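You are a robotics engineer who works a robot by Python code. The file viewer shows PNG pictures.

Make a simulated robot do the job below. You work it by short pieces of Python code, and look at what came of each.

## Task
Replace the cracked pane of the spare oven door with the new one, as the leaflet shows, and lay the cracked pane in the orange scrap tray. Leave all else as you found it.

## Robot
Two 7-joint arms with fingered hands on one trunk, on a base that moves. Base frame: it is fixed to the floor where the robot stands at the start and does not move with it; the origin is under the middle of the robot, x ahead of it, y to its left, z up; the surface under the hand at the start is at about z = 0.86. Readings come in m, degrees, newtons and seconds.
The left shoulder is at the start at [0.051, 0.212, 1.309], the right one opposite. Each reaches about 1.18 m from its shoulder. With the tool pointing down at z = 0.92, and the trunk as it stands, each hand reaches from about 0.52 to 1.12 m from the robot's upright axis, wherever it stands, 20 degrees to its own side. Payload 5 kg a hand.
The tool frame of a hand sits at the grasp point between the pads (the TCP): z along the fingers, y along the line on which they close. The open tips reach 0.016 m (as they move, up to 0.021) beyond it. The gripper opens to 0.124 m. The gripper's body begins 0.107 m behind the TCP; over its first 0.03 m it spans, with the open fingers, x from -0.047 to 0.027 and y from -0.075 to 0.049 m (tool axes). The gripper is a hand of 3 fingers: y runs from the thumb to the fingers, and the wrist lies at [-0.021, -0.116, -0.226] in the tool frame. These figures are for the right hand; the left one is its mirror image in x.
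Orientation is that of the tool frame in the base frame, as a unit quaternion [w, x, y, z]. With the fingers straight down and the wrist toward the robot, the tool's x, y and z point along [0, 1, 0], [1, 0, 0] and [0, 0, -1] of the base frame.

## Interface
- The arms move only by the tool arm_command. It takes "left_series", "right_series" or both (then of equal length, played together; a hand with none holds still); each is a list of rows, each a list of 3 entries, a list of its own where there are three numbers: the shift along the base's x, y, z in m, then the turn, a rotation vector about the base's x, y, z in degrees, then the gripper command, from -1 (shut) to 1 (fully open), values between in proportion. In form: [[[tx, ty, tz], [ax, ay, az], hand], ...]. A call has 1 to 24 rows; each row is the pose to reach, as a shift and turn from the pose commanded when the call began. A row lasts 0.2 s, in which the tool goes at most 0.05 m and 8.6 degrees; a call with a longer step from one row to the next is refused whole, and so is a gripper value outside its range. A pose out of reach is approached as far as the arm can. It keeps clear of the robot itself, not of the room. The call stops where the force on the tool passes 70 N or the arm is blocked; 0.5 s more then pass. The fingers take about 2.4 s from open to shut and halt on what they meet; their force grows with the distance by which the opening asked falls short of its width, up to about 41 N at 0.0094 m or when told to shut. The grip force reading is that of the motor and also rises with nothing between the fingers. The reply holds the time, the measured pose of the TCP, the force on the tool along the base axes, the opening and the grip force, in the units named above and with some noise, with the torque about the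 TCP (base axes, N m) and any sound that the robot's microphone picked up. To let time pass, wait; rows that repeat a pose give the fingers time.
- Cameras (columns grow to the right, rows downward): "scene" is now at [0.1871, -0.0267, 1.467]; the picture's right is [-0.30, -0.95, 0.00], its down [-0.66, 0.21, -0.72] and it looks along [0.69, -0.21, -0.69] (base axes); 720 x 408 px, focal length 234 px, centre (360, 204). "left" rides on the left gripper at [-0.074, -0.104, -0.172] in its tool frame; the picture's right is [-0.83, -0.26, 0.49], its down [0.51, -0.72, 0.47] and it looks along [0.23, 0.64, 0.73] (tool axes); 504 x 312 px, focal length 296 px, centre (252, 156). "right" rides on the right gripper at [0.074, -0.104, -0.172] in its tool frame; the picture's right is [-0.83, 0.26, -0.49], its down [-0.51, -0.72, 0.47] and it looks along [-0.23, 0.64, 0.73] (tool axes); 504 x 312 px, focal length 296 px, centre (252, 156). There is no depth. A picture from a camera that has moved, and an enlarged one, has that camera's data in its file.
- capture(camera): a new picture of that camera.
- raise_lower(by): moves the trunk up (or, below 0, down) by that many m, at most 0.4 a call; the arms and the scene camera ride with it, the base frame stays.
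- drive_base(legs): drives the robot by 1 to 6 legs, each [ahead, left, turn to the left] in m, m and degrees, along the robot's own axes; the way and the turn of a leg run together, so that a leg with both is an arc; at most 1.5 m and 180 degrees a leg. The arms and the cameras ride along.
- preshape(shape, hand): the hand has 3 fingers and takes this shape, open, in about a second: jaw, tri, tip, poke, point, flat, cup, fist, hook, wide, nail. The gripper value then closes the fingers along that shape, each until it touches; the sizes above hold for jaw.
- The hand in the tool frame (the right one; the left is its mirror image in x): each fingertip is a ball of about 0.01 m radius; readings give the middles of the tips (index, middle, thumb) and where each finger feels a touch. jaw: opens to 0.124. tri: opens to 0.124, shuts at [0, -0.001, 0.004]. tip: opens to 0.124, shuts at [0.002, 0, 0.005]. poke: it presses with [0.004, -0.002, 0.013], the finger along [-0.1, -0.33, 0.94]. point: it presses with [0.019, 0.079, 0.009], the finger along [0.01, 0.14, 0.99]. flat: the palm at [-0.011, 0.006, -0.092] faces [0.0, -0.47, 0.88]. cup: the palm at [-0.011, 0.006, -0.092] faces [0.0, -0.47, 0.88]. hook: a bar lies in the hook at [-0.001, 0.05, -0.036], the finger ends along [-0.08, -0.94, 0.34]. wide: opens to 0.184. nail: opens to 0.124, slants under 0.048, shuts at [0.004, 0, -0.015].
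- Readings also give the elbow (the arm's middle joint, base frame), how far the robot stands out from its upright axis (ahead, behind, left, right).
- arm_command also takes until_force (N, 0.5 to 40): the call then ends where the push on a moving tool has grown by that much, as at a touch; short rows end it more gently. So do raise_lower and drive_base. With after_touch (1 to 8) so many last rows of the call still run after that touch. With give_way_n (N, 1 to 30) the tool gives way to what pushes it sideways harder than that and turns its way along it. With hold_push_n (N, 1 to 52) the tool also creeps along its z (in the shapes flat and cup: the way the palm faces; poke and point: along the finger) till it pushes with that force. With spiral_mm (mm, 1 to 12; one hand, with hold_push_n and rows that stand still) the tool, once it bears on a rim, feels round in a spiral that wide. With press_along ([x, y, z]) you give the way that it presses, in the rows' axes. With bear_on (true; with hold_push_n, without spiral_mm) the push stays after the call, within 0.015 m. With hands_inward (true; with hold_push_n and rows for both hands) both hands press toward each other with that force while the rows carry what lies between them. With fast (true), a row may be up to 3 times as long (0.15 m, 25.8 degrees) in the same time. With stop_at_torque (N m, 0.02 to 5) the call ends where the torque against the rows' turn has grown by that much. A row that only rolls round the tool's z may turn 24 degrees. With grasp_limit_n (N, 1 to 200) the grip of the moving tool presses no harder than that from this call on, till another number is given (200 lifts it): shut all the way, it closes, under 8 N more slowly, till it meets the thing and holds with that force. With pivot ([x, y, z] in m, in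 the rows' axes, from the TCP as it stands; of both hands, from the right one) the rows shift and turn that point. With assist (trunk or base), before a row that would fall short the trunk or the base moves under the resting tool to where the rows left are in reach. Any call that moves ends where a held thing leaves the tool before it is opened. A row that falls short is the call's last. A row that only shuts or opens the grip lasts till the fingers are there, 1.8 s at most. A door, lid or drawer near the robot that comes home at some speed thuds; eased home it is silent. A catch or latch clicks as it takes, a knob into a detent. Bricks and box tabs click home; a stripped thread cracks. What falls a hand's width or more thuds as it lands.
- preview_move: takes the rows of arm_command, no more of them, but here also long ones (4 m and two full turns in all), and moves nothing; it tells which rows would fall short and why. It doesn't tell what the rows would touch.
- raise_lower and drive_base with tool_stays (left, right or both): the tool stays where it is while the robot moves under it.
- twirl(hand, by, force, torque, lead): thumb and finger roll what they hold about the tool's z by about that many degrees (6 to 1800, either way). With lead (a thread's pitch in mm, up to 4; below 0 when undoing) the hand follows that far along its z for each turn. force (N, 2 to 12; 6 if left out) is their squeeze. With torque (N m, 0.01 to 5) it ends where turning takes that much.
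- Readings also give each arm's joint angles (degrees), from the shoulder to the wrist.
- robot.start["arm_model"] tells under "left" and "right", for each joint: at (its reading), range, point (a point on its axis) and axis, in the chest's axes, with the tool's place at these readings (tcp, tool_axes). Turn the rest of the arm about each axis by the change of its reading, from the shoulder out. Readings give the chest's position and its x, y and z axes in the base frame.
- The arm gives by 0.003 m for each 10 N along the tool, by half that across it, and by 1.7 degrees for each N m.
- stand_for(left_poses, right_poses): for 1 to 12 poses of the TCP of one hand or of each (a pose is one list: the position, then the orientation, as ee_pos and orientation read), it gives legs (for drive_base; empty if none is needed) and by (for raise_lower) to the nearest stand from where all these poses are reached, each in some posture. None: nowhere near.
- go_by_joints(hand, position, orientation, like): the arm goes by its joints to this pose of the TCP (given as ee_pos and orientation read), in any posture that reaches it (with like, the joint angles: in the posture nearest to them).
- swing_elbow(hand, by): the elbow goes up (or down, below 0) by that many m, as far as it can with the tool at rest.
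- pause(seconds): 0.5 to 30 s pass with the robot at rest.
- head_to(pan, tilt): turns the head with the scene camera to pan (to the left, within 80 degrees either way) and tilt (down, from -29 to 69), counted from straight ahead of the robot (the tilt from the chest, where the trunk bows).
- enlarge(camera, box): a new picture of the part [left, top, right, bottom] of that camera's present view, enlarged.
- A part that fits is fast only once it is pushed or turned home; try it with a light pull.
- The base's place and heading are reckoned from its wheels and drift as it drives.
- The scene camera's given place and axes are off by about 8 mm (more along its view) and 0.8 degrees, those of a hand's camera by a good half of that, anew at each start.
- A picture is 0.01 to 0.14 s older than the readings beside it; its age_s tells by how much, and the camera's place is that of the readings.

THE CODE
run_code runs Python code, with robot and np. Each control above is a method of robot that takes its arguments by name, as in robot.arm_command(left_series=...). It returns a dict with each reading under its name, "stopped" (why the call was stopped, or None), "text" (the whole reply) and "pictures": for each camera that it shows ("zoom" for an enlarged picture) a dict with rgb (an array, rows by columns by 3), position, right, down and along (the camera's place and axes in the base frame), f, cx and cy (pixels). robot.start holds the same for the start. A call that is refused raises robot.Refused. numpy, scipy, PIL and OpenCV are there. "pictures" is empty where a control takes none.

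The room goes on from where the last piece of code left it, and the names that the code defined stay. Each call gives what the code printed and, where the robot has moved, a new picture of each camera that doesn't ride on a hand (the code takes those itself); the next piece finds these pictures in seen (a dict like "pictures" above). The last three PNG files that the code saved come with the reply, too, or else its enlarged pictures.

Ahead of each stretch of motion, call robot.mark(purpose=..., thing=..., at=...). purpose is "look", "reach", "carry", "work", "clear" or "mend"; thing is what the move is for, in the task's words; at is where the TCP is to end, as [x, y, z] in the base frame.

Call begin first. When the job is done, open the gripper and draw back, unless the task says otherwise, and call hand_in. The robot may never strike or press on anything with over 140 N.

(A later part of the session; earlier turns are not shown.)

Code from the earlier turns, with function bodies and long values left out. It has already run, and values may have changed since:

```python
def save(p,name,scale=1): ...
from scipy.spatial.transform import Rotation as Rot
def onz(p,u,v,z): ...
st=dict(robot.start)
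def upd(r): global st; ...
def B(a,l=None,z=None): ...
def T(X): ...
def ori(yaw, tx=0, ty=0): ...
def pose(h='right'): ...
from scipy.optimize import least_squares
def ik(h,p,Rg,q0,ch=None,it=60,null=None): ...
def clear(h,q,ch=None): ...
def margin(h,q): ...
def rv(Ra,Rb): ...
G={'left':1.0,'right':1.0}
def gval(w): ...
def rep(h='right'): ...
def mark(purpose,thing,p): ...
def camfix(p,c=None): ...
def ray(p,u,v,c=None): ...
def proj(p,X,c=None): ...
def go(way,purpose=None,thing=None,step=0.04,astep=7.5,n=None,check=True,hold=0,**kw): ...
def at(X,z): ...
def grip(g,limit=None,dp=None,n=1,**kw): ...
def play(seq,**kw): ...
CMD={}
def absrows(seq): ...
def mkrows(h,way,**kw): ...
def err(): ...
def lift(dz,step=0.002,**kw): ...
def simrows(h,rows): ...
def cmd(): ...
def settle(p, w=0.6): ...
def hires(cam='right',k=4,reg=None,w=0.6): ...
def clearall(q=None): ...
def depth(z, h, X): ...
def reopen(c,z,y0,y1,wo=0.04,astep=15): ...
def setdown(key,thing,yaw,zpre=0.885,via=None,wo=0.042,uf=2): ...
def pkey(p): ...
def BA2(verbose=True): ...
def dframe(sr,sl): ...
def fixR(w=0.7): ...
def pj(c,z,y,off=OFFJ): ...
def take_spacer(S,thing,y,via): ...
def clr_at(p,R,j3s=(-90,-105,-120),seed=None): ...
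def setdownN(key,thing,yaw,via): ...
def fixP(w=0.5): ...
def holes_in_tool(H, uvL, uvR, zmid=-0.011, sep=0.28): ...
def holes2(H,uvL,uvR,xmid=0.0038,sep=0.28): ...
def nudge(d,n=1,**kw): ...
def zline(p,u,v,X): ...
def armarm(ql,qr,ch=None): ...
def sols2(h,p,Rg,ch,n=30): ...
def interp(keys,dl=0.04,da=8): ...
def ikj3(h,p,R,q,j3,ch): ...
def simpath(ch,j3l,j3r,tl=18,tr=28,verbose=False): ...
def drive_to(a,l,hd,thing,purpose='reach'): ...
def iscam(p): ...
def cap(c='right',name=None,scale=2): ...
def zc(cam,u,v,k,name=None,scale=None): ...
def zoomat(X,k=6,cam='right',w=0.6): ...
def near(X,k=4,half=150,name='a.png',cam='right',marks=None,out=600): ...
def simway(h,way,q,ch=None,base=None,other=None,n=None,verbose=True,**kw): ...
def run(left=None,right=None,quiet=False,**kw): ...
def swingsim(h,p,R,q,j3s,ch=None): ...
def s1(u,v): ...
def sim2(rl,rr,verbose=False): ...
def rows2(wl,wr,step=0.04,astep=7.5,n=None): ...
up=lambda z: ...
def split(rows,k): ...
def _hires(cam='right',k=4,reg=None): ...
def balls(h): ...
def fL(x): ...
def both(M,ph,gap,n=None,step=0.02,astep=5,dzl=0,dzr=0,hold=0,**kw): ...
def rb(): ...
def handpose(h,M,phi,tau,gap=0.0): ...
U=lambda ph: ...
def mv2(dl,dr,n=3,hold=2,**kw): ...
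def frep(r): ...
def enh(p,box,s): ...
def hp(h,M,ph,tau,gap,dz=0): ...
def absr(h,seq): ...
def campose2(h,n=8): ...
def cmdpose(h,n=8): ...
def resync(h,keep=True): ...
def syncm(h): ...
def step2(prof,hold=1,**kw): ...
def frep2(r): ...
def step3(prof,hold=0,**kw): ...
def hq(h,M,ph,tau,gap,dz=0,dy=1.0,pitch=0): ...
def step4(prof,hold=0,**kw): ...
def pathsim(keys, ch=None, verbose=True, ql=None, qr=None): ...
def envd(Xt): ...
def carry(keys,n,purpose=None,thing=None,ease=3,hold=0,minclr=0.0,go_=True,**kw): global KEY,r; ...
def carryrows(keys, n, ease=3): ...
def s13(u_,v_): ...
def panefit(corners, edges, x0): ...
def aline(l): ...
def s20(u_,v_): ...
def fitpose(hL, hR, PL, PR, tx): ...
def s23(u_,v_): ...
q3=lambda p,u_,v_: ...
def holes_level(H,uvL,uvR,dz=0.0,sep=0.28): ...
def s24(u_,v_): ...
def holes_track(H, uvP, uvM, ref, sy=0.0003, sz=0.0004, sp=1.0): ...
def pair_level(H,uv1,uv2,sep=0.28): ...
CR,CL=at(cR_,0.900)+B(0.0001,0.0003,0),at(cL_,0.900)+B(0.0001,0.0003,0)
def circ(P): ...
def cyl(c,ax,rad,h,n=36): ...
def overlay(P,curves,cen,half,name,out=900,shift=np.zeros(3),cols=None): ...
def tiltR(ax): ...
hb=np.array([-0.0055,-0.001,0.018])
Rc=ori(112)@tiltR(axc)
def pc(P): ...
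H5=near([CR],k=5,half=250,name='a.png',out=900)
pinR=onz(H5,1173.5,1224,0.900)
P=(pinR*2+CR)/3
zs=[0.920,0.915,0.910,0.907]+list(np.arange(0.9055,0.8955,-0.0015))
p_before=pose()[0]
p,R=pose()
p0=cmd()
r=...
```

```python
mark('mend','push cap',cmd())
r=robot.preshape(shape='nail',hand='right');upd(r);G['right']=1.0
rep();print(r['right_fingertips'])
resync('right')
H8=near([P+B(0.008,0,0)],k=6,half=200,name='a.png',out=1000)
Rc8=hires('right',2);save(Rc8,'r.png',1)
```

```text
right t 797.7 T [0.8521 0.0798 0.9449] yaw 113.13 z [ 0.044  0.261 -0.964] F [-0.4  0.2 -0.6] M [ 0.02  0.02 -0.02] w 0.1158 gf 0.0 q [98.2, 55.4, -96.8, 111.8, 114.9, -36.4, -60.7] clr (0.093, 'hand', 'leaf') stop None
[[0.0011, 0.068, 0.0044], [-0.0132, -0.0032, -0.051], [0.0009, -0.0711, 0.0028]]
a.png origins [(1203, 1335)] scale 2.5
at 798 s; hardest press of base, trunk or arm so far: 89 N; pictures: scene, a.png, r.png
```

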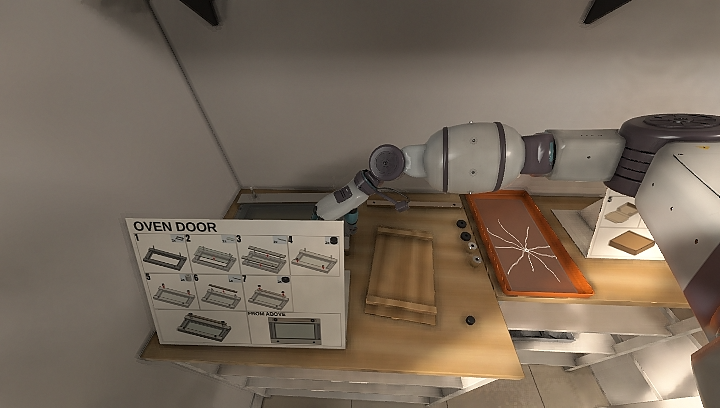

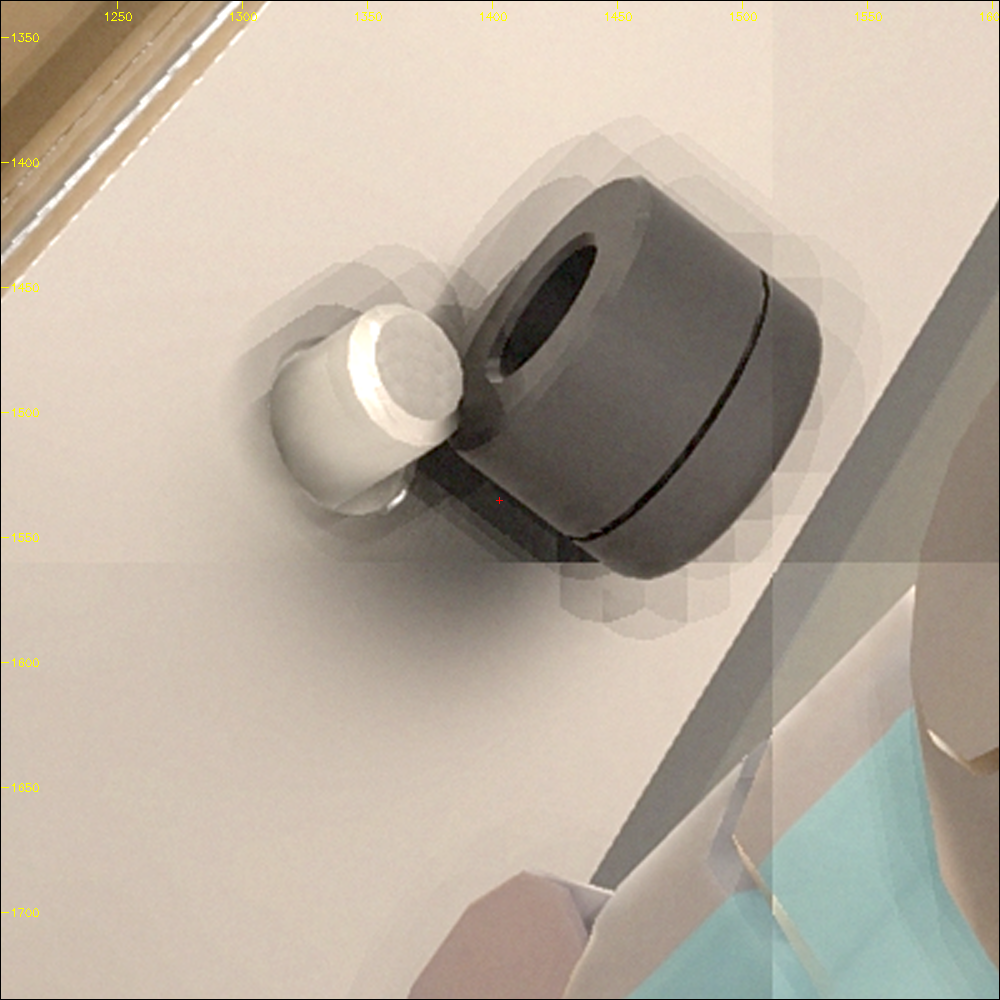

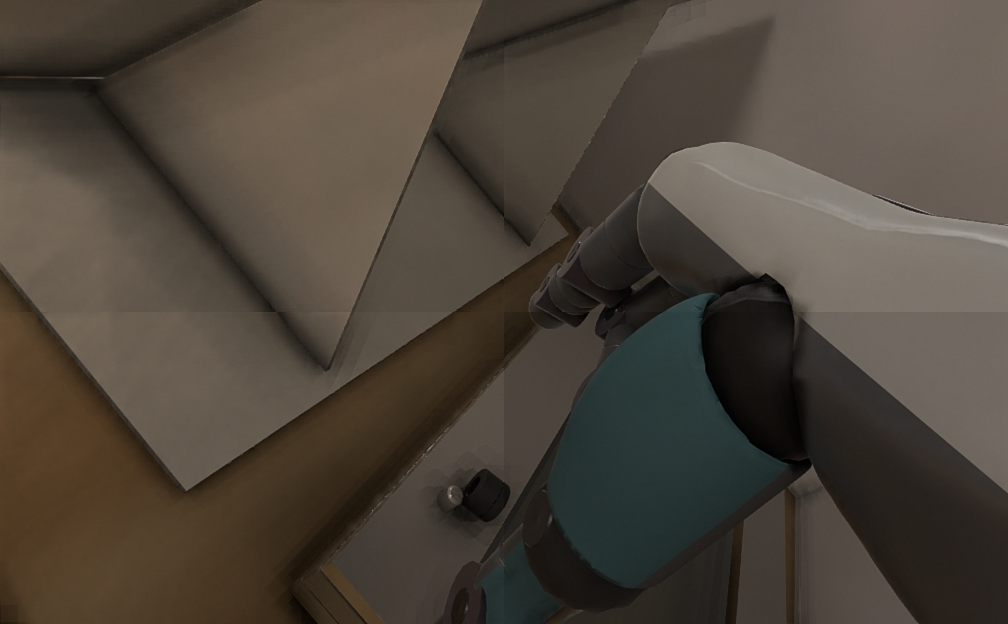

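```python
def px(x,y,o=(1203,1335),s=2.5): return (o[0]+x/s,o[1]+y/s)
face=[px(640,177),px(600,186),px(560,216),px(510,272),px(472,335),px(651,205),px(640,255),px(600,335),px(550,395),px(500,440),px(472,452)]
ring=[px(765,272),px(768,305),px(750,360),px(710,430),px(660,492),px(610,531),px(578,540)]
def capfit(x):
    c=B(x[0],x[1],0.892+x[3]);ax=B(np.cos(x[2]),np.sin(x[2]),0);res=[]
    for pts,h in((face,0),(ring,x[4])):
        cv=np.array([proj(H8,X) for X in cyl(c+ax*h,ax,x[3],0,720)[0]])
        res+=[np.min(np.linalg.norm(cv-np.array(p_),axis=1)) for p_ in pts]
    return res
s=least_squares(capfit,[0.866,0.085,0.0,0.009,0.0095],diff_step=1e-4,x_scale=[1e-3,1e-3,0.1,1e-3,1e-3]);print(s.x,np.round(s.fun,1))
xs=s.x;axw=B(np.cos(xs[2]),np.sin(xs[2]),0);fc=B(xs[0],xs[1],0.892+xs[3]);cc=fc+axw*0.00675
print('pin',T(onz(H8,*px(416,366),0.900)),'centre',T(cc),'axis yaw',np.degrees(xs[2]))
overlay(H8,cyl(fc,axw,xs[3],0.0135)+cyl(fc,axw,0.005,0)[:1],px(600,400),130,'a.png')
for lean in (-45,-30,45,30):
    print(lean,T(ori(90,0,lean)[:,2]),T(ori(90,0,lean)[:,0]))
```

```text
[0.8642 0.0928 0.1309 0.028  0.0106] [ 2.5 12.7 18.  21.4 20.7  8.  16.9 22.6 18.3  9.1  1.   8.5  0.7  8.4 11.1  6.7  4.1 14.3]
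pin [0.8573 0.0834 0.9   ] centre [0.8709 0.0937 0.92  ] axis yaw 7.499877110867128
-45 [ 0.7071 -0.     -0.7071] [-0.7071  0.     -0.7071]
-30 [ 0.5   -0.    -0.866] [-0.866  0.    -0.5  ]
45 [-0.7071  0.     -0.7071] [-0.7071  0.      0.7071]
30 [-0.5    0.    -0.866] [-0.866  0.     0.5  ]
at 798 s; hardest press of base, trunk or arm so far: 89 N; pictures: a.png
```

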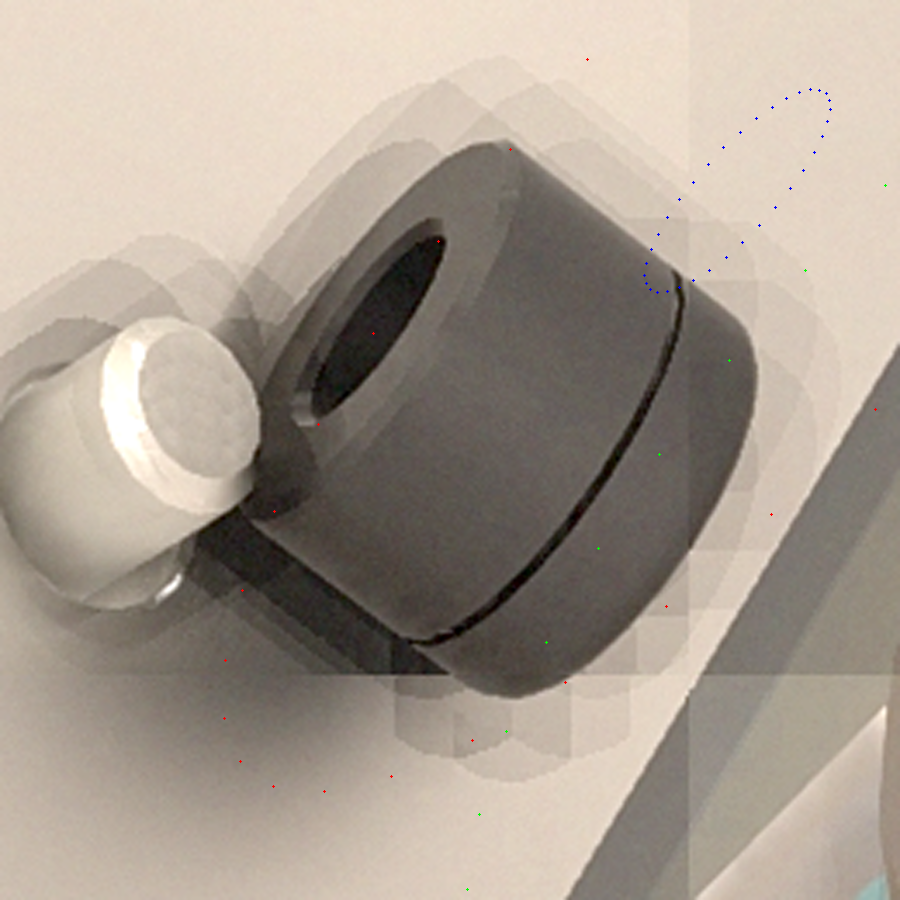

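```python
h0=T(onz(H8,*px(546,306),0.901));print(h0)
def cf(x): return capfit([x[0],x[1],x[2],0.009,x[3]])
best=min((least_squares(cf,[h0[0],h0[1],y,0.0095],diff_step=1e-5,x_scale=[1e-3,1e-3,0.1,1e-3]) for y in (-0.4,-0.2,0.05,0.2)),key=lambda s:s.cost);print(best.x,np.round(best.fun,1))
xs=best.x;axw=B(np.cos(xs[2]),np.sin(xs[2]),0);fc=B(xs[0],xs[1],0.901);cc=fc+axw*0.00675
print('centre',T(cc),'axis yaw',np.degrees(xs[2]))
overlay(H8,cyl(fc,axw,0.009,0.0135)+cyl(fc,axw,0.005,0)[:1],px(600,400),130,'a.png');
```

```text
[0.8608 0.0927 0.901 ]
[0.861  0.0925 0.24   0.0084] [0.3 0.1 0.3 0.8 2.  2.1 1.8 0.4 0.5 0.7 0.6 2.  0.7 0.4 0.7 0.2 0.3 0.4]
centre [0.8676 0.0941 0.901 ] axis yaw 13.753175726886074
at 798 s; hardest press of base, trunk or arm so far: 89 N; pictures: a.png
```

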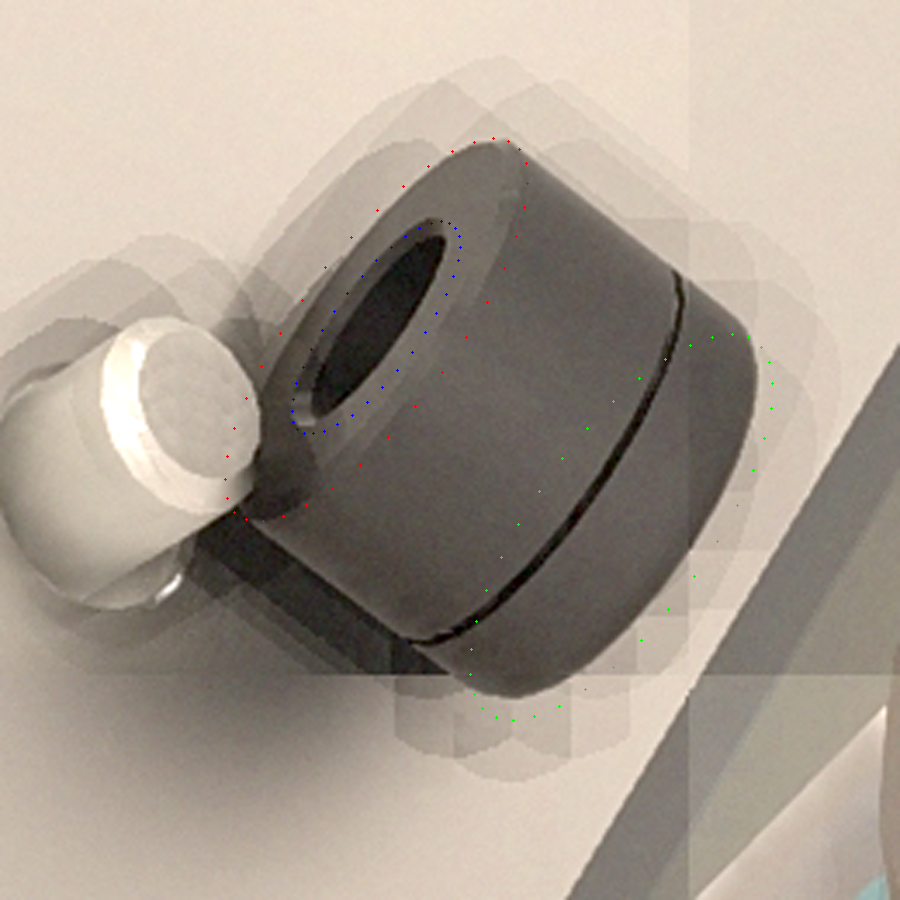

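```python
FING=[([0.004,0.035,-0.03],0.013,'idx1'),([0.005,0.05,-0.055],0.014,'idx2'),([0.005,0.04,-0.1],0.02,'idx3'),([-0.02,0.04,-0.05],0.015,'mid'),([-0.013,0,-0.05],0.012,'midtip'),([0,-0.035,-0.033],0.013,'th1'),([0.005,-0.052,-0.07],0.018,'th2'),([0,-0.05,-0.11],0.03,'th3')]
def fclear(p,R):
    X=np.array([T(p+R@np.array(v)) for v,_,_ in FING]);rr=np.array([r_ for _,r_,_ in FING]);D=envd(X)
    D={k:v for k,v in D.items()};D['door']=np.where((X[:,1]>0.03)&(X[:,0]>0.82),X[:,2]-0.892,1)
    return min((round(float((d-rr).min()),3),FING[(d-rr).argmin()][2],k) for k,d in D.items())
pinch=np.array([0.0038,-0.0007,-0.015])
def trace(seq,q0=None):
    q=np.array(st['right_joint angles'] if q0 is None else q0,float);out=[]
    for p,R in seq:
        q,e=ik('right',p,R,q);out.append((clear('right',q),fclear(p,R),round(margin('right',q)),round(e,4),q.copy()))
    return out
def interp(a,b,n):
    v=rv(a[1],b[1]);return [(a[0]+(b[0]-a[0])*f,Rot.from_rotvec(np.radians(v)*f).as_matrix()@a[1]) for f in np.arange(1,n+1)/n]
def pp(X,R): return (X-R@pinch,R)
for lam in (25,35,40):
    o=trace(interp(CMD['right'],pp(cc+up(0.001),ori(102,0,lam)),10));print('pick',lam,o[-1][:4],o[-1][4].round())
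qp=o[-1][4]
for C in (CR,CL):
  for y in (150,170,190,205,220):
    seq=[pp(at(C,0.93),ori(102+(y-102)*f,0,35-85*f)) for f in np.linspace(0,1,20)]+[pp(at(C,0.902),ori(y,0,-50))]
    o=trace(seq,qp);print(T(C).round(2),y,o[-1][:4],o[-1][4].round(),'path',min(x[0] for x in o),min(x[2] for x in o))
```

```text
pick 25 ((0.066, 'wrist', 'wall'), (0.011, 'idx1', 'door'), 36, np.float64(0.0)) [  99.   41. -102.   90.  128.  -57.  -45.]
pick 35 ((0.039, 'wrist', 'wall'), (0.009, 'idx1', 'door'), 29, np.float64(0.0)) [  97.   38. -101.   83.  135.  -65.  -46.]
pick 40 ((0.027, 'wrist', 'wall'), (0.007, 'mid', 'door'), 26, np.float64(0.0)) [  96.   36. -101.   80.  138.  -69.  -46.]
[0.86 0.08 0.9 ] 150 ((0.066, 'cam', 'table'), (0.006, 'idx1', 'door'), 33, np.float64(0.0)) [  82.   57.  -87.  111.  120.  -32. -127.] path (0.048, 'wrist', 'wall') 29
[0.86 0.08 0.9 ] 170 ((0.066, 'cam', 'table'), (0.006, 'idx1', 'door'), 27, np.float64(0.0)) [  81.   52.  -83.  101.  130.  -55. -145.] path (0.048, 'wrist', 'wall') 27
[0.86 0.08 0.9 ] 190 ((0.066, 'cam', 'table'), (0.006, 'idx1', 'door'), 15, np.float64(0.0)) [  84.   45.  -83.   92.  132.  -75. -157.] path (0.048, 'wrist', 'wall') 15
[0.86 0.08 0.9 ] 205 ((0.045, 'wrist', 'wall'), (0.006, 'idx1', 'door'), 6, np.float64(0.0)) [  86.   40.  -85.   85.  131.  -88. -166.] path (0.045, 'wrist', 'wall') 6
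[0.86 0.08 0.9 ] 220 ((0.031, 'wrist', 'wall'), (0.006, 'idx1', 'door'), 0, np.float64(0.0)) [  84.   34.  -80.   79.  125. -104. -172.] path (0.031, 'wrist', 'wall') 0
[0.86 0.36 0.9 ] 150 ((0.039, 'fore', 'leaf'), (0.006, 'idx1', 'door'), 48, np.float64(0.0)) [  90.   25.  -93.   91.  107.  -26. -105.] path (0.039, 'fore', 'leaf') 27
[0.86 0.36 0.9 ] 170 ((0.063, 'fore', 'leaf'), (0.011, 'th1', 'door'), 38, np.float64(0.0)) [  84.   21.  -82.   80.  121.  -51. -134.] path (0.043, 'hand', 'lwall') 27
[0.86 0.36 0.9 ] 190 ((0.066, 'cam', 'table'), (0.006, 'idx1', 'door'), 21, np.float64(0.0)) [  86.   14.  -81.   66.  127.  -73. -151.] path (0.041, 'hand', 'lwall') 21
[0.86 0.36 0.9 ] 205 ((0.058, 'wrist', 'wall'), (0.006, 'idx1', 'door'), 9, np.float64(0.0)) [  88.    6.  -82.   53.  129.  -89. -163.] path (0.04, 'hand', 'lwall') 9
[0.86 0.36 0.9 ] 220 ((-0.026, 'upper', 'leaf'), (0.006, 'idx1', 'door'), 0, np.float64(0.002)) [  81.   -6.  -53.   38.   96. -115. -172.] path (-0.026, 'upper', 'leaf') 0
at 798 s; hardest press of base, trunk or arm so far: 89 N; pictures: none, as the robot has not moved
```

```python
for n,uv in dict(br1=(328,370),br2=(530,244),cornR=(186,490),cornL=(575,232)).items(): print(n,T(onz(Rc8,*uv,0.864)))
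b1=T(onz(Rc8,328,370,0.864));b2=T(onz(Rc8,530,244,0.864))
def onl(P,u,v,l):
    o,d=ray(P,u,v);o=T(o);d=T(d);return o+d*(l-o[1])/d[1]
e1=onl(Rc8,482,0,b1[1]);e2=onl(Rc8,668,4,b2[1]);print(e1,e2)
def brace(X):
    out=[]
    for b,e in((b1,e1),(b2,e2)):
        d=np.array([e[0]-b[0],e[2]-b[2]]);d/=np.linalg.norm(d);n=np.array([d[1],-d[0]])
        s=(X[:,0]-b[0])*n[0]+(X[:,2]-b[2])*n[1]
        s=np.maximum(s,X[:,2]-1.1)
        out.append(np.sqrt(np.maximum(s,0)**2+(X[:,1]-b[1])**2))
    return np.minimum(*out)
_envd3=envd
def envd(Xt):
    d=_envd3(Xt);d['brace']=brace(np.atleast_2d(Xt));return d
def oclear(p,R):
    S=[(p+R@np.array(v),r_,n) for v,r_,n in FING+[([-0.021,-0.07,-0.165],0.036,'hand'),([-0.01,-0.02,-0.12],0.035,'hand'),([-0.005,0.025,-0.1],0.028,'hand'),([0.074,-0.11,-0.18],0.028,'cam')]]
    X=np.array([T(s[0]) for s in S]);rr=np.array([s[1] for s in S]);D=envd(X)
    return [(k,round(float((D[k]-rr).min()),3),S[(D[k]-rr).argmin()][2]) for k in('leaf','brace','lwall')]
for C in (CR,CL):
  for y in (135,150,160,170,180):
    print(T(C).round(2),y,oclear(*pp(at(C,0.902),ori(y,0,-50))))
```

```text
br1 [0.7806 0.1072 0.864 ]
br2 [0.7857 0.3628 0.864 ]
cornR [0.7884 0.0227 0.864 ]
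cornL [0.8009 0.4569 0.864 ]
[0.7323 0.1072 1.0302] [0.7297 0.3628 1.0561]
[0.86 0.08 0.9 ] 135 [('leaf', 0.093, 'idx3'), ('brace', 0.024, 'idx2'), ('lwall', 0.354, 'mid')]
[0.86 0.08 0.9 ] 150 [('leaf', 0.099, 'idx3'), ('brace', 0.03, 'idx2'), ('lwall', 0.364, 'mid')]
[0.86 0.08 0.9 ] 160 [('leaf', 0.105, 'idx3'), ('brace', 0.038, 'idx2'), ('lwall', 0.372, 'mid')]
[0.86 0.08 0.9 ] 170 [('leaf', 0.113, 'idx3'), ('brace', 0.047, 'idx2'), ('lwall', 0.379, 'mid')]
[0.86 0.08 0.9 ] 180 [('leaf', 0.123, 'idx3'), ('brace', 0.052, 'idx1'), ('lwall', 0.386, 'mid')]
[0.86 0.36 0.9 ] 135 [('leaf', 0.091, 'idx3'), ('brace', 0.008, 'idx3'), ('lwall', 0.074, 'mid')]
[0.86 0.36 0.9 ] 150 [('leaf', 0.098, 'idx3'), ('brace', 0.015, 'idx2'), ('lwall', 0.084, 'mid')]
[0.86 0.36 0.9 ] 160 [('leaf', 0.104, 'idx3'), ('brace', 0.018, 'idx2'), ('lwall', 0.092, 'mid')]
[0.86 0.36 0.9 ] 170 [('leaf', 0.112, 'idx3'), ('brace', 0.026, 'idx2'), ('lwall', 0.099, 'mid')]
[0.86 0.36 0.9 ] 180 [('leaf', 0.122, 'idx3'), ('brace', 0.035, 'idx2'), ('lwall', 0.106, 'mid')]
at 798 s; hardest press of base, trunk or arm so far: 89 N; pictures: none, as the robot has not moved
```

```python
Rk=ori(102,0,37)
tg=at(cc,0.9025)
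ph=pp(tg+up(0.02),Rk)[0]
mid=interp(CMD['right'],(ph,Rk),2)[0]
r=go([(mid[0]+up(0.003),mid[1],gval(0.04)),(ph,Rk,gval(0.032))],'mend','push cap',astep=5,hold=2)
print(r['right_fingertips'],err())
H9=near([cc],k=6,half=220,name='a.png',out=1000)
```

```text
right t 800.8 T [0.8612 0.0937 0.908 ] yaw 101.85 z [-0.591 -0.128 -0.796] F [-0.3 -0.   0.3] M [-0.01  0.03  0.01] w 0.0324 gf 0.1 q [98.2, 37.8, -100.8, 82.7, 136.6, -66.8, -44.2] clr (0.033, 'wrist', 'wall') stop None
  extra {'right_mean force': [0.22, 0.01, -0.07]}
[[0.0037, 0.0248, -0.015], [-0.0136, -0.0049, -0.0571], [0.0029, -0.0273, -0.016]] ('read', array([-0.3,  0.2, -0.2]), array([-0.32,  0.14, -0.15]), 'cam', array([ 3. , -0.8, -2.3]), array([-0.35, -0.05, -0.1 ]))
a.png origins [(1386, 1136)] scale 2.272727272727273
at 801 s; hardest press of base, trunk or arm so far: 89 N; pictures: scene, a.png
```

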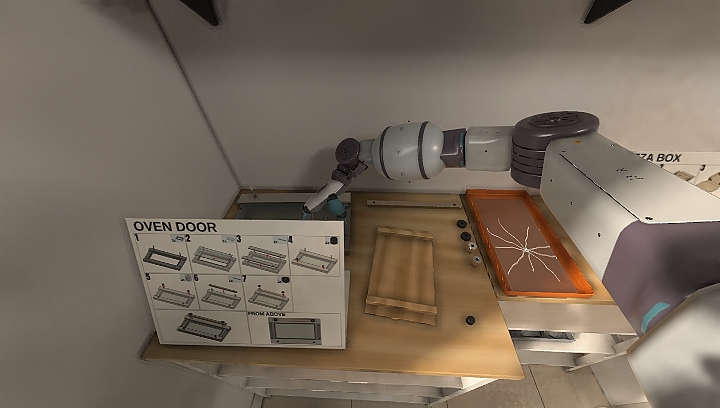

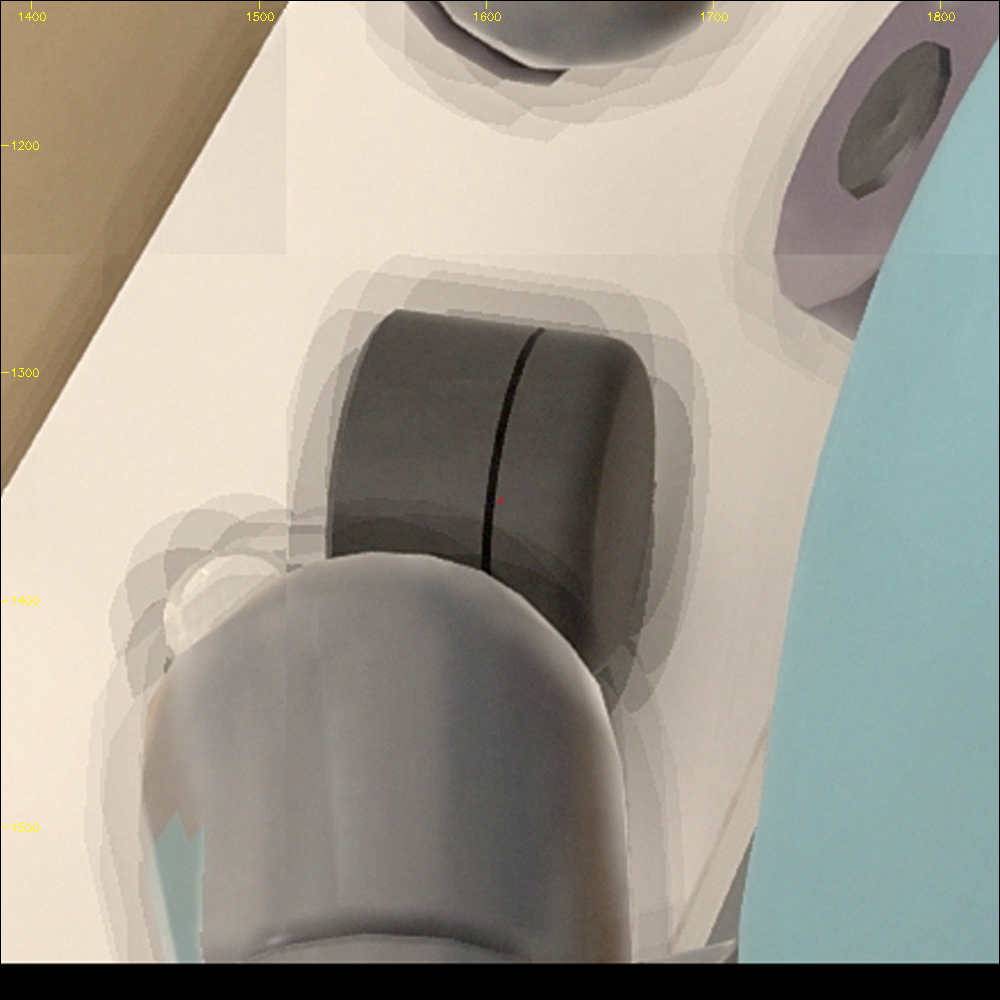

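```python
def fitcap(Hh,face,ring,x0,zc=0.901):
    def f(x):
        c=B(x[0],x[1],zc);ax=B(np.cos(x[2]),np.sin(x[2]),0);res=[]
        for pts,h in((face,0),(ring,x[3])):
            cv=np.array([proj(Hh,X) for X in cyl(c+ax*h,ax,0.009,0,720)[0]])
            res+=[np.min(np.linalg.norm(cv-np.array(p_),axis=1)) for p_ in pts]
        return res
    s=least_squares(f,x0,diff_step=1e-5,x_scale=[1e-3,1e-3,0.1,1e-3]);print(s.x,np.round(s.fun,1));return s.x
o9=(1386,1136);s9=1000/440
x9=fitcap(H9,[px(*v,o9,s9) for v in[(397,310),(368,340),(343,400),(330,480),(327,550)]],[px(*v,o9,s9) for v in[(540,329),(518,375),(499,450),(488,520),(486,570)]],xs)
ax9=B(np.cos(x9[2]),np.sin(x9[2]),0);fc9=B(x9[0],x9[1],0.901);cc9=fc9+ax9*0.0065;print(T(cc9),np.degrees(x9[2]))
bl=[CMD['right'][0]+CMD['right'][1]@np.array(f) for f in st['right_fingertips']]
def sph(P,c,rad):
    o,_=camfix(P,None);return cyl(c,c-o,rad,0)[0]
overlay(H9,cyl(fc9,ax9,0.009,0.0135)+[np.vstack([sph(H9,bl[0],0.0095),sph(H9,bl[2],0.0095)]),cyl(at(pinR,0.9),[0,0,1],0.003,0)[0]],(1606,1330),220,'a.png',1000);
```

```text
[0.8602 0.0928 0.2198 0.0085] [0.3 1.3 1.5 0.7 0.9 0.2 0.3 0.3 0.5 0.7]
[0.8665 0.0942 0.901 ] 12.594143870592474
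at 801 s; hardest press of base, trunk or arm so far: 89 N; pictures: a.png
```

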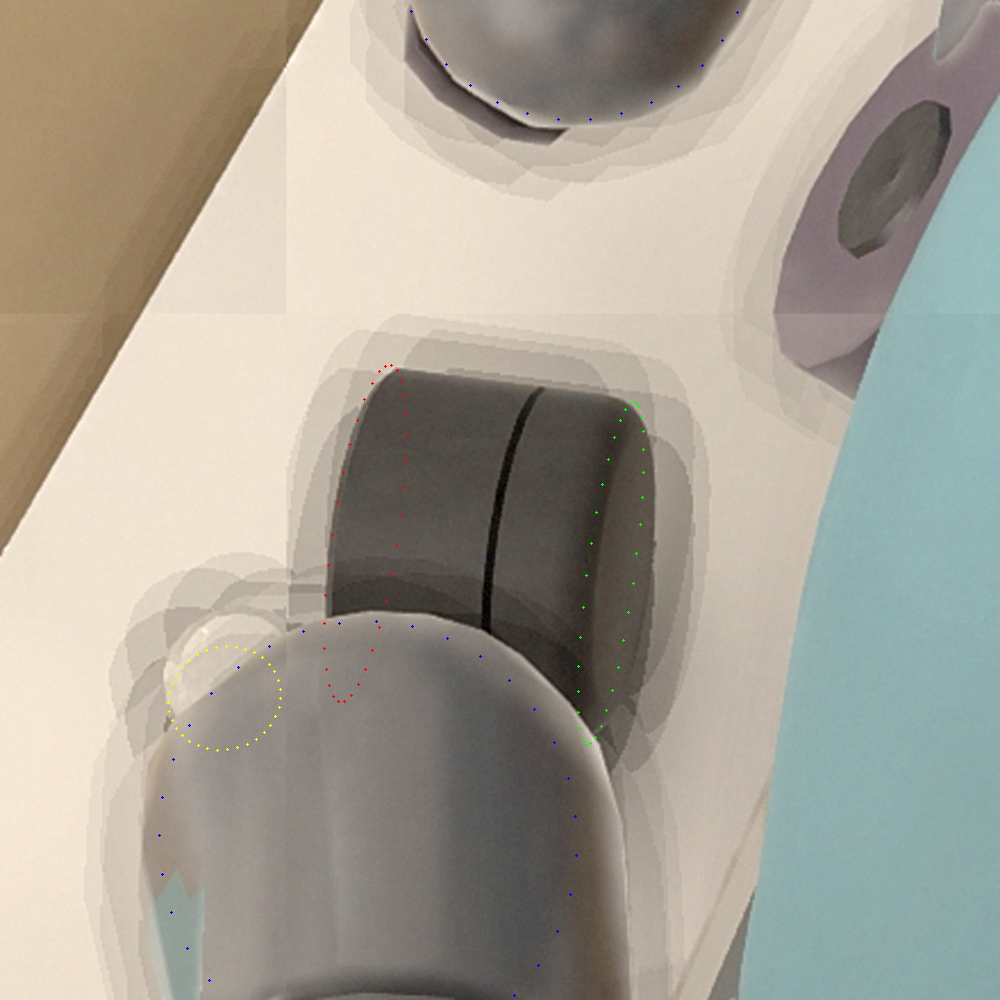

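```python
pinch=np.array([0.0033,-0.0012,-0.0155])
cc=fc9+ax9*0.0075+B(0.0003,0,0)
Rk=ori(102.5,0,37)
mark('mend','push cap',pp(at(cc,0.902),Rk)[0])
r=play([(*pp(at(cc,z),Rk),gval(0.030)) for z in (0.9175,0.9125,0.9085,0.906,0.9045,0.903,0.902)],until_force=2)
print(r['right_fingertips'],[T(b).round(4) for b in balls('right')])
H10=near([cc],k=6,half=220,name='a.png',out=1000)
```

```text
right t 802.8 T [0.8614 0.0944 0.8895] yaw 102.33 z [-0.586 -0.132 -0.8  ] F [-0.4 -0.1  0.2] M [-0.02 -0.02  0.  ] w 0.0307 gf 0.1 q [97.3, 37.0, -101.3, 81.4, 136.5, -66.6, -45.7] clr (0.032, 'wrist', 'wall') stop stopped in row 7 (right hand): the force on the tool changed by as much as was asked; the commanded pose now lies on the row's line, as far along as the tool got
  extra {'right_touch': [None, None, [-0.0033, -0.0277, -0.0064]], 'stopped in row 7 (right hand)': "the force on the tool changed by as much as was asked; the commanded pose now lies on the row's line, as far along as the tool got"}
[[0.0036, 0.026, -0.0142], [-0.0128, -0.0039, -0.0562], [0.0027, -0.0264, -0.0175]] [array([0.8614, 0.1211, 0.9029]), array([0.9052, 0.1002, 0.9268]), array([0.8752, 0.0705, 0.9052])]
a.png origins [(1380, 1059)] scale 2.272727272727273
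at 803 s; hardest press of base, trunk or arm so far: 89 N; pictures: scene, a.png
```

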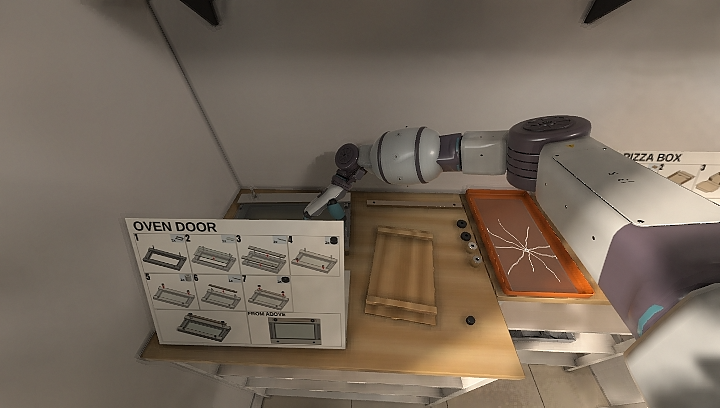

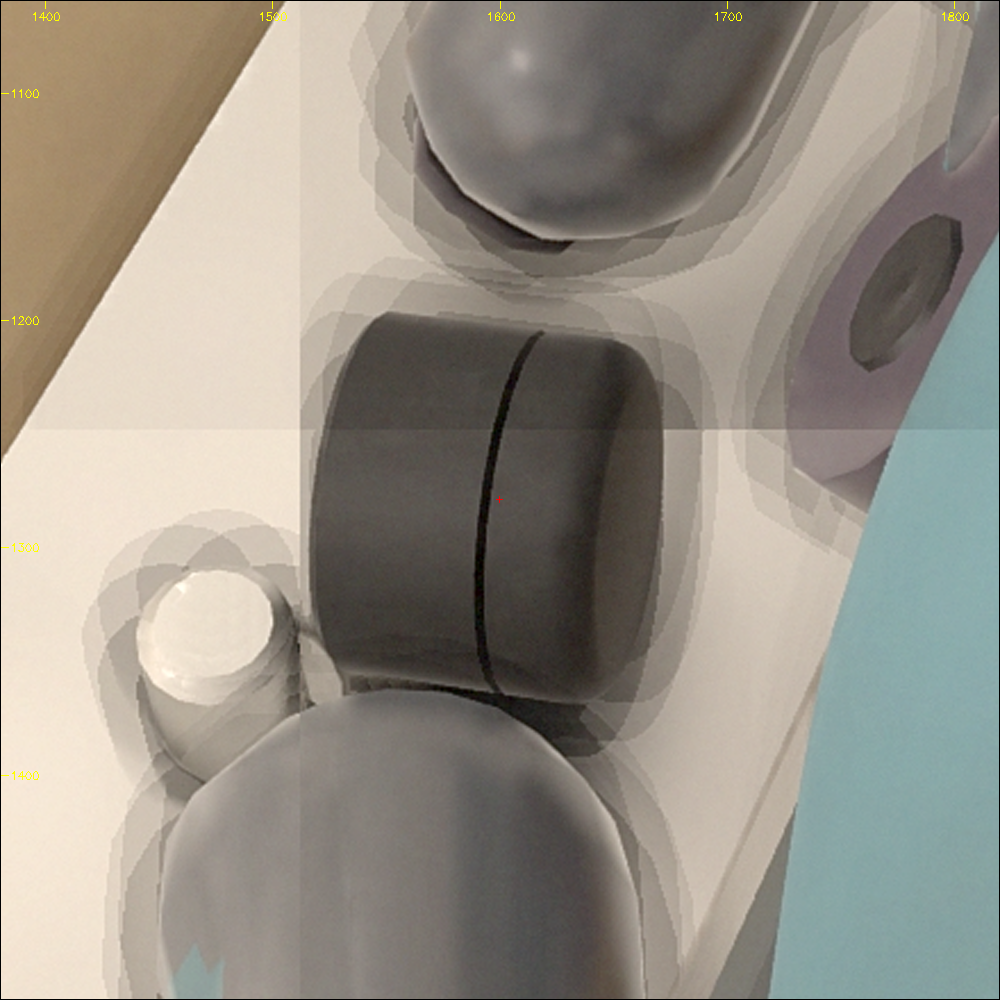

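```python
r=grip(-1,limit=8,n=3)
print(r['right_fingertips'],[T(b).round(4) for b in balls('right')])
H11=near([cc],k=6,half=220,name='a.png',out=1000)
```

```text
right t 804.7 T [0.8615 0.0943 0.8897] yaw 102.29 z [-0.587 -0.13  -0.799] F [ 1.  -0.4  1.1] M [ 0.01 -0.02  0.01] w 0.0111 gf 3.4 q [97.3, 37.0, -101.3, 81.4, 136.5, -66.6, -45.8] clr (0.032, 'wrist', 'wall') stop None
  extra {'right_mean force': [0.39, 0.08, 0.92], 'right_touch': [[0.0043, 0.0073, -0.0137], None, [0.002, -0.0116, -0.0152]]}
[[0.0059, 0.0138, -0.0144], [-0.0123, -0.0041, -0.0651], [0.0032, -0.0194, -0.017]] [array([0.8624, 0.1087, 0.9047]), array([0.9102, 0.1009, 0.9343]), array([0.8731, 0.0771, 0.9053])]
a.png origins [(1380, 1059)] scale 2.272727272727273
at 805 s; hardest press of base, trunk or arm so far: 89 N; pictures: scene, a.png
```

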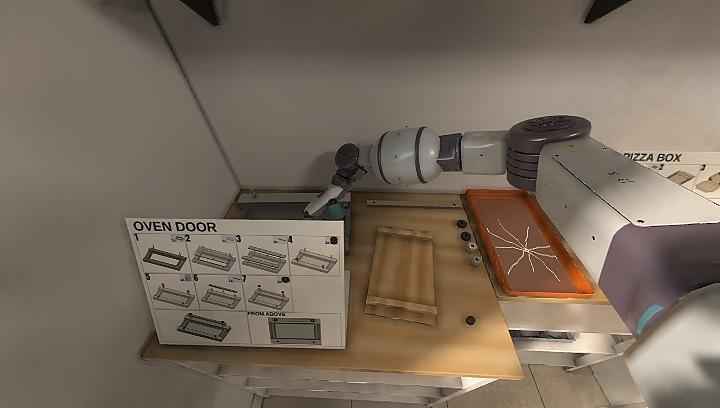

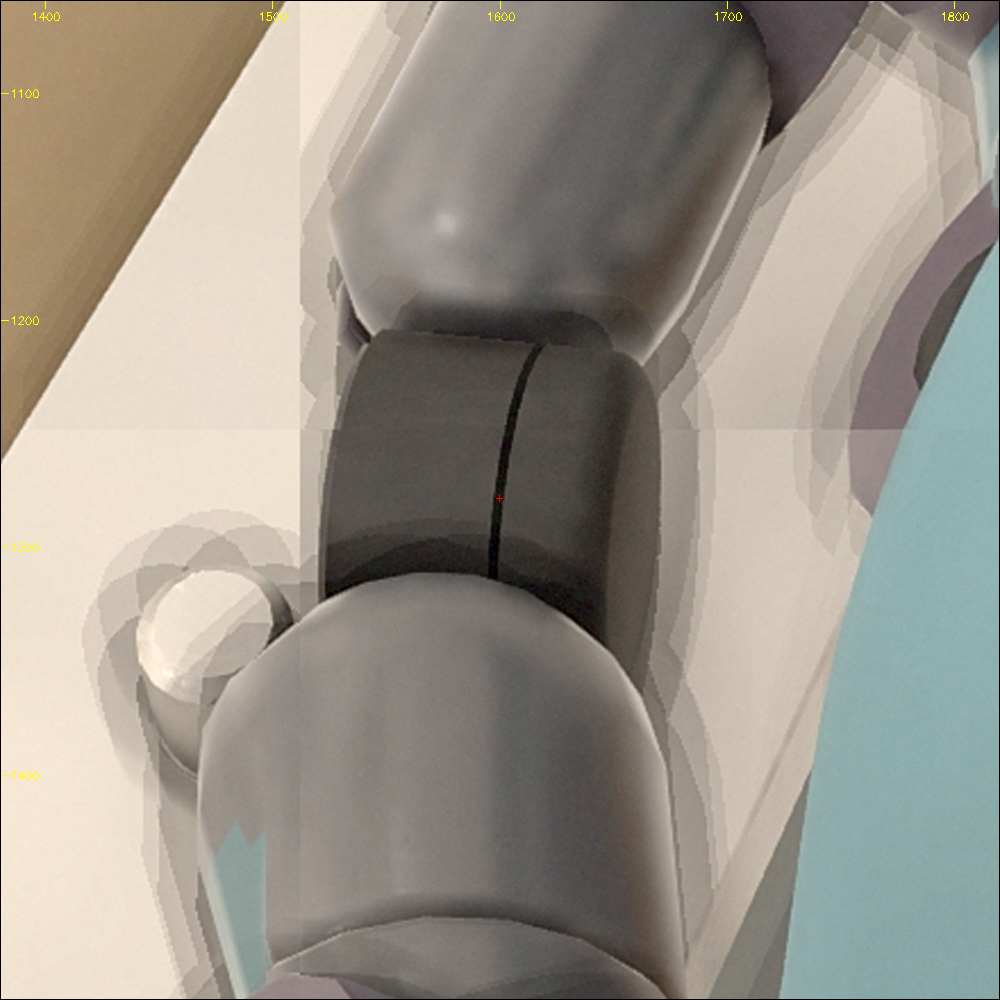

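```python
o11=(1380,1059)
x11=fitcap(H11,[px(*v,o11,s9) for v in[(378,332),(352,370),(332,440),(322,520),(322,590)]],[px(*v,o11,s9) for v in[(541,346),(520,390),(503,470),(495,540),(494,575)]],x9)
p,R=CMD['right']
ax11=B(np.cos(x11[2]),np.sin(x11[2]),0);hb=R.T@(B(x11[0],x11[1],0.901)-p);axc=R.T@(-ax11)
print(hb,axc,np.degrees(x11[2]))
R0=ori(155,0,-53);v=np.cross(R0@axc,[0,0,-1.]);Rc=Rot.from_rotvec(v).as_matrix()@R0;print(T(Rc@axc))
PR=B(0.8574,0.0826,0.9)
pend=pc(at(PR,0.910))
g0=p+R@pinch;g1=pend+Rc@pinch
seq=[]
N=18
for i in range(1,N+1):
    f=np.clip((i-1.5)/(N-1.5),0,1);f=0.5*f+0.5*(f*f*(3-2*f))
    Ri=Rot.from_rotvec(np.radians(rv(R,Rc))*f).as_matrix()@R
    gi=g0+(g1-g0)*f;gi[2]=min(g0[2]+0.008*i,0.93,g1[2]+0.004*(N-i))
    seq.append((gi-Ri@pinch,Ri))
o=trace(seq);print(min(x[0] for x in o),min(x[1] for x in o),min(x[2] for x in o),max(x[3] for x in o),o[-1][4].round())
print(max(np.linalg.norm(rv(seq[i][1],seq[i+1][1])) for i in range(N-1)))
mark('carry','push cap',pend)
r=play([(a_,b_,-1) for a_,b_ in seq],grasp_limit_n=7)
print(r['right_fingertips'],err())
H12=near([at(PR,0.908)],k=6,half=220,name='a.png',out=1000,marks=[PR,at(PR,0.91)])
```

```text
[0.8615 0.091  0.2796 0.0084] [0.3 0.7 0.9 0.7 1.  0.3 0.5 0.4 0.5 0.2]
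[ 0.0073 -0.0032 -0.0095] [ 0.7981 -0.0628  0.5992] 16.019097138379443
[ 0. -0. -1.]
(0.035, 'wrist', 'wall') (0.018, 'mid', 'door') 28 0.0001 [  75.   57.  -78.  109.  127.  -40. -136.]
7.566526161859555
right t 808.8 T [0.8599 0.0956 0.9093] yaw 155.12 z [ 0.304  0.741 -0.599] F [ 0.5  0.4 -0.2] M [ 0.03 -0.01  0.  ] w 0.0103 gf 3.5 q [74.3, 56.4, -76.8, 108.7, 126.8, -40.6, -136.1] clr (0.064, 'cam', 'table') stop None
  extra {'right_touch': [[0.0039, 0.0059, -0.0138], None, [0.002, -0.0105, -0.0153]]}
[[0.0062, 0.0129, -0.0138], [-0.0123, -0.0041, -0.0651], [0.0024, -0.0201, -0.0158]] ('read', array([ 0.3,  0.8, -1. ]), array([-0.03, -0.11,  0.11]), 'cam', array([1.1, 1.1, 0.3]), array([-0.12, -0.23,  0.03]))
a.png origins [(1305, 1060)] scale 2.272727272727273
at 809 s; hardest press of base, trunk or arm so far: 89 N; pictures: scene, a.png
```

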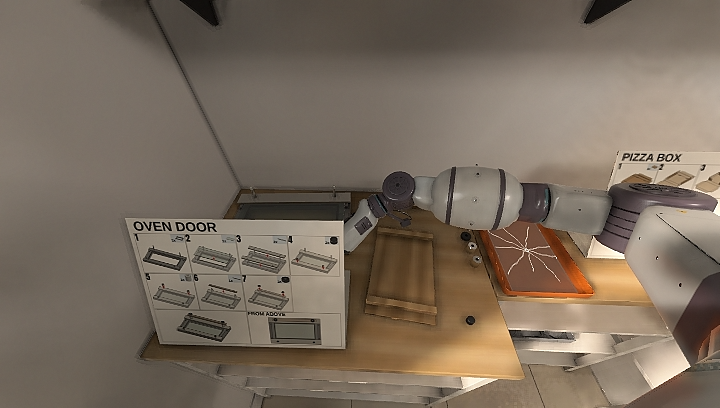

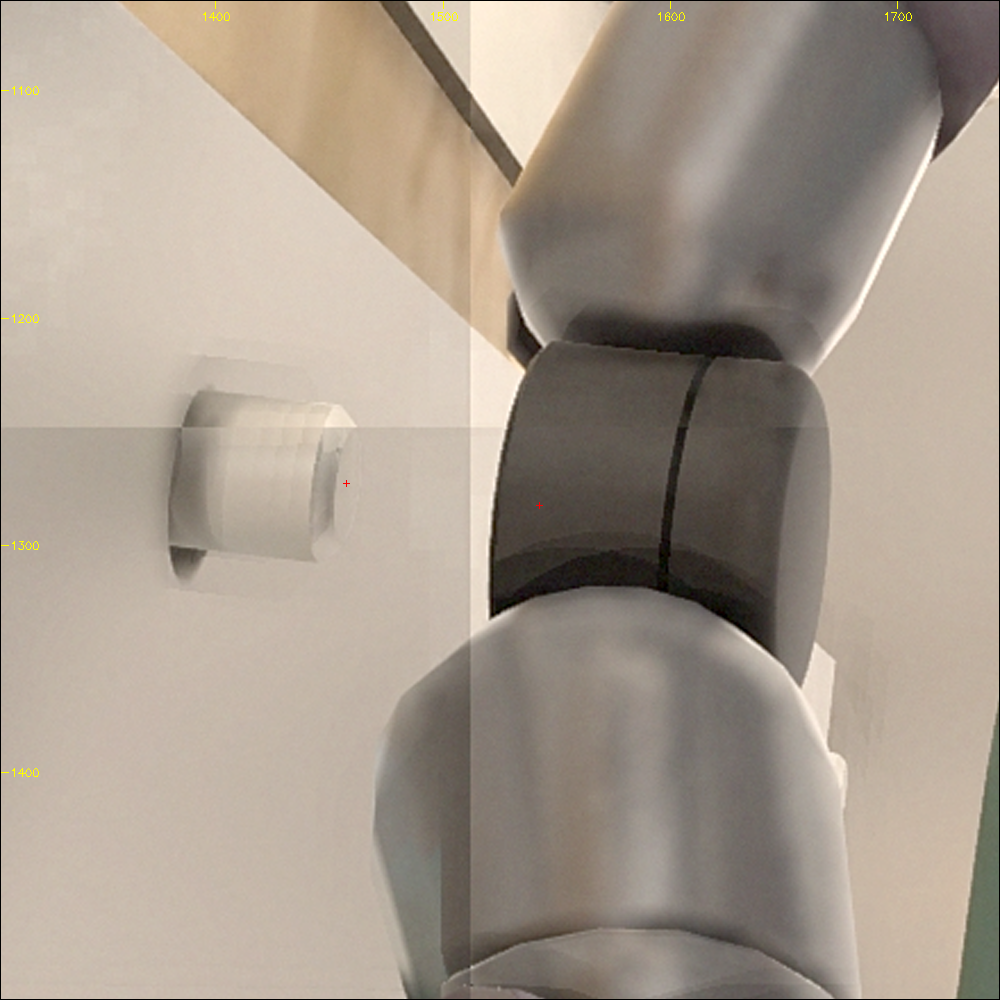

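```python
o12=(1305,1060)
def fit3(Hh,face,ring,c0,ax0):
    o,_=camfix(Hh,None);d=(c0-o)/np.linalg.norm(c0-o);u=np.cross(d,ax0);u/=np.linalg.norm(u);w=np.cross(u,d)
    def mk(x):
        ax=ax0+x[2]*u+x[3]*d;return c0+x[0]*u+x[1]*w,ax/np.linalg.norm(ax)
    def f(x):
        c,ax=mk(x);res=[]
        for pts,h in((face,0),(ring,0.0085)):
            cv=np.array([proj(Hh,X) for X in cyl(c+ax*h,ax,0.0089,0,1440)[0]])
            res+=[np.min(np.linalg.norm(cv-np.array(p_),axis=1)) for p_ in pts]
        return res+[x[2]*8,x[3]*8]
    s=least_squares(lambda y:f(y-1),np.ones(4),diff_step=1e-6,x_scale=[1e-3,1e-3,0.1,0.1]);print(s.x-1,np.round(s.fun,1));return mk(s.x-1)
p,R=CMD['right'];c0=p+R@hb
cb,axb=fit3(H12,[px(*v,o12,s9) for v in[(551,341),(524,375),(504,440),(492,520),(490,610)]],[px(*v,o12,s9) for v in[(711,358),(692,400),(674,480),(666,550),(664,588)]],c0,up(1.0))
print(T(c0),T(cb),T(axb))
pt=at(PR,0.9)
overlay(H12,cyl(cb,axb,0.0089,0.014)+[np.vstack(cyl(at(PR,0.892),up(1.),0.00375,0.007)),np.array([at(PR,z) for z in np.arange(0.89,0.925,0.001)]+[cb+axb*h for h in np.arange(-0.012,0.016,0.001)])],(1525,1280),220,'a.png',1000);
print(T(camfix(H12,None)[0]))
```

```text
[ 0.0007 -0.0003 -0.0019 -0.0321] [ 0.1  0.3  0.6  0.6  0.3  0.2  0.5  0.   0.1  0.3 -0.  -0.3]
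[0.8574 0.0826 0.91  ] [0.8581 0.0826 0.9097] [ 0.0015 -0.0314  0.9995]
[ 0.8792 -0.1197  0.9466]
at 809 s; hardest press of base, trunk or arm so far: 89 N; pictures: a.png
```

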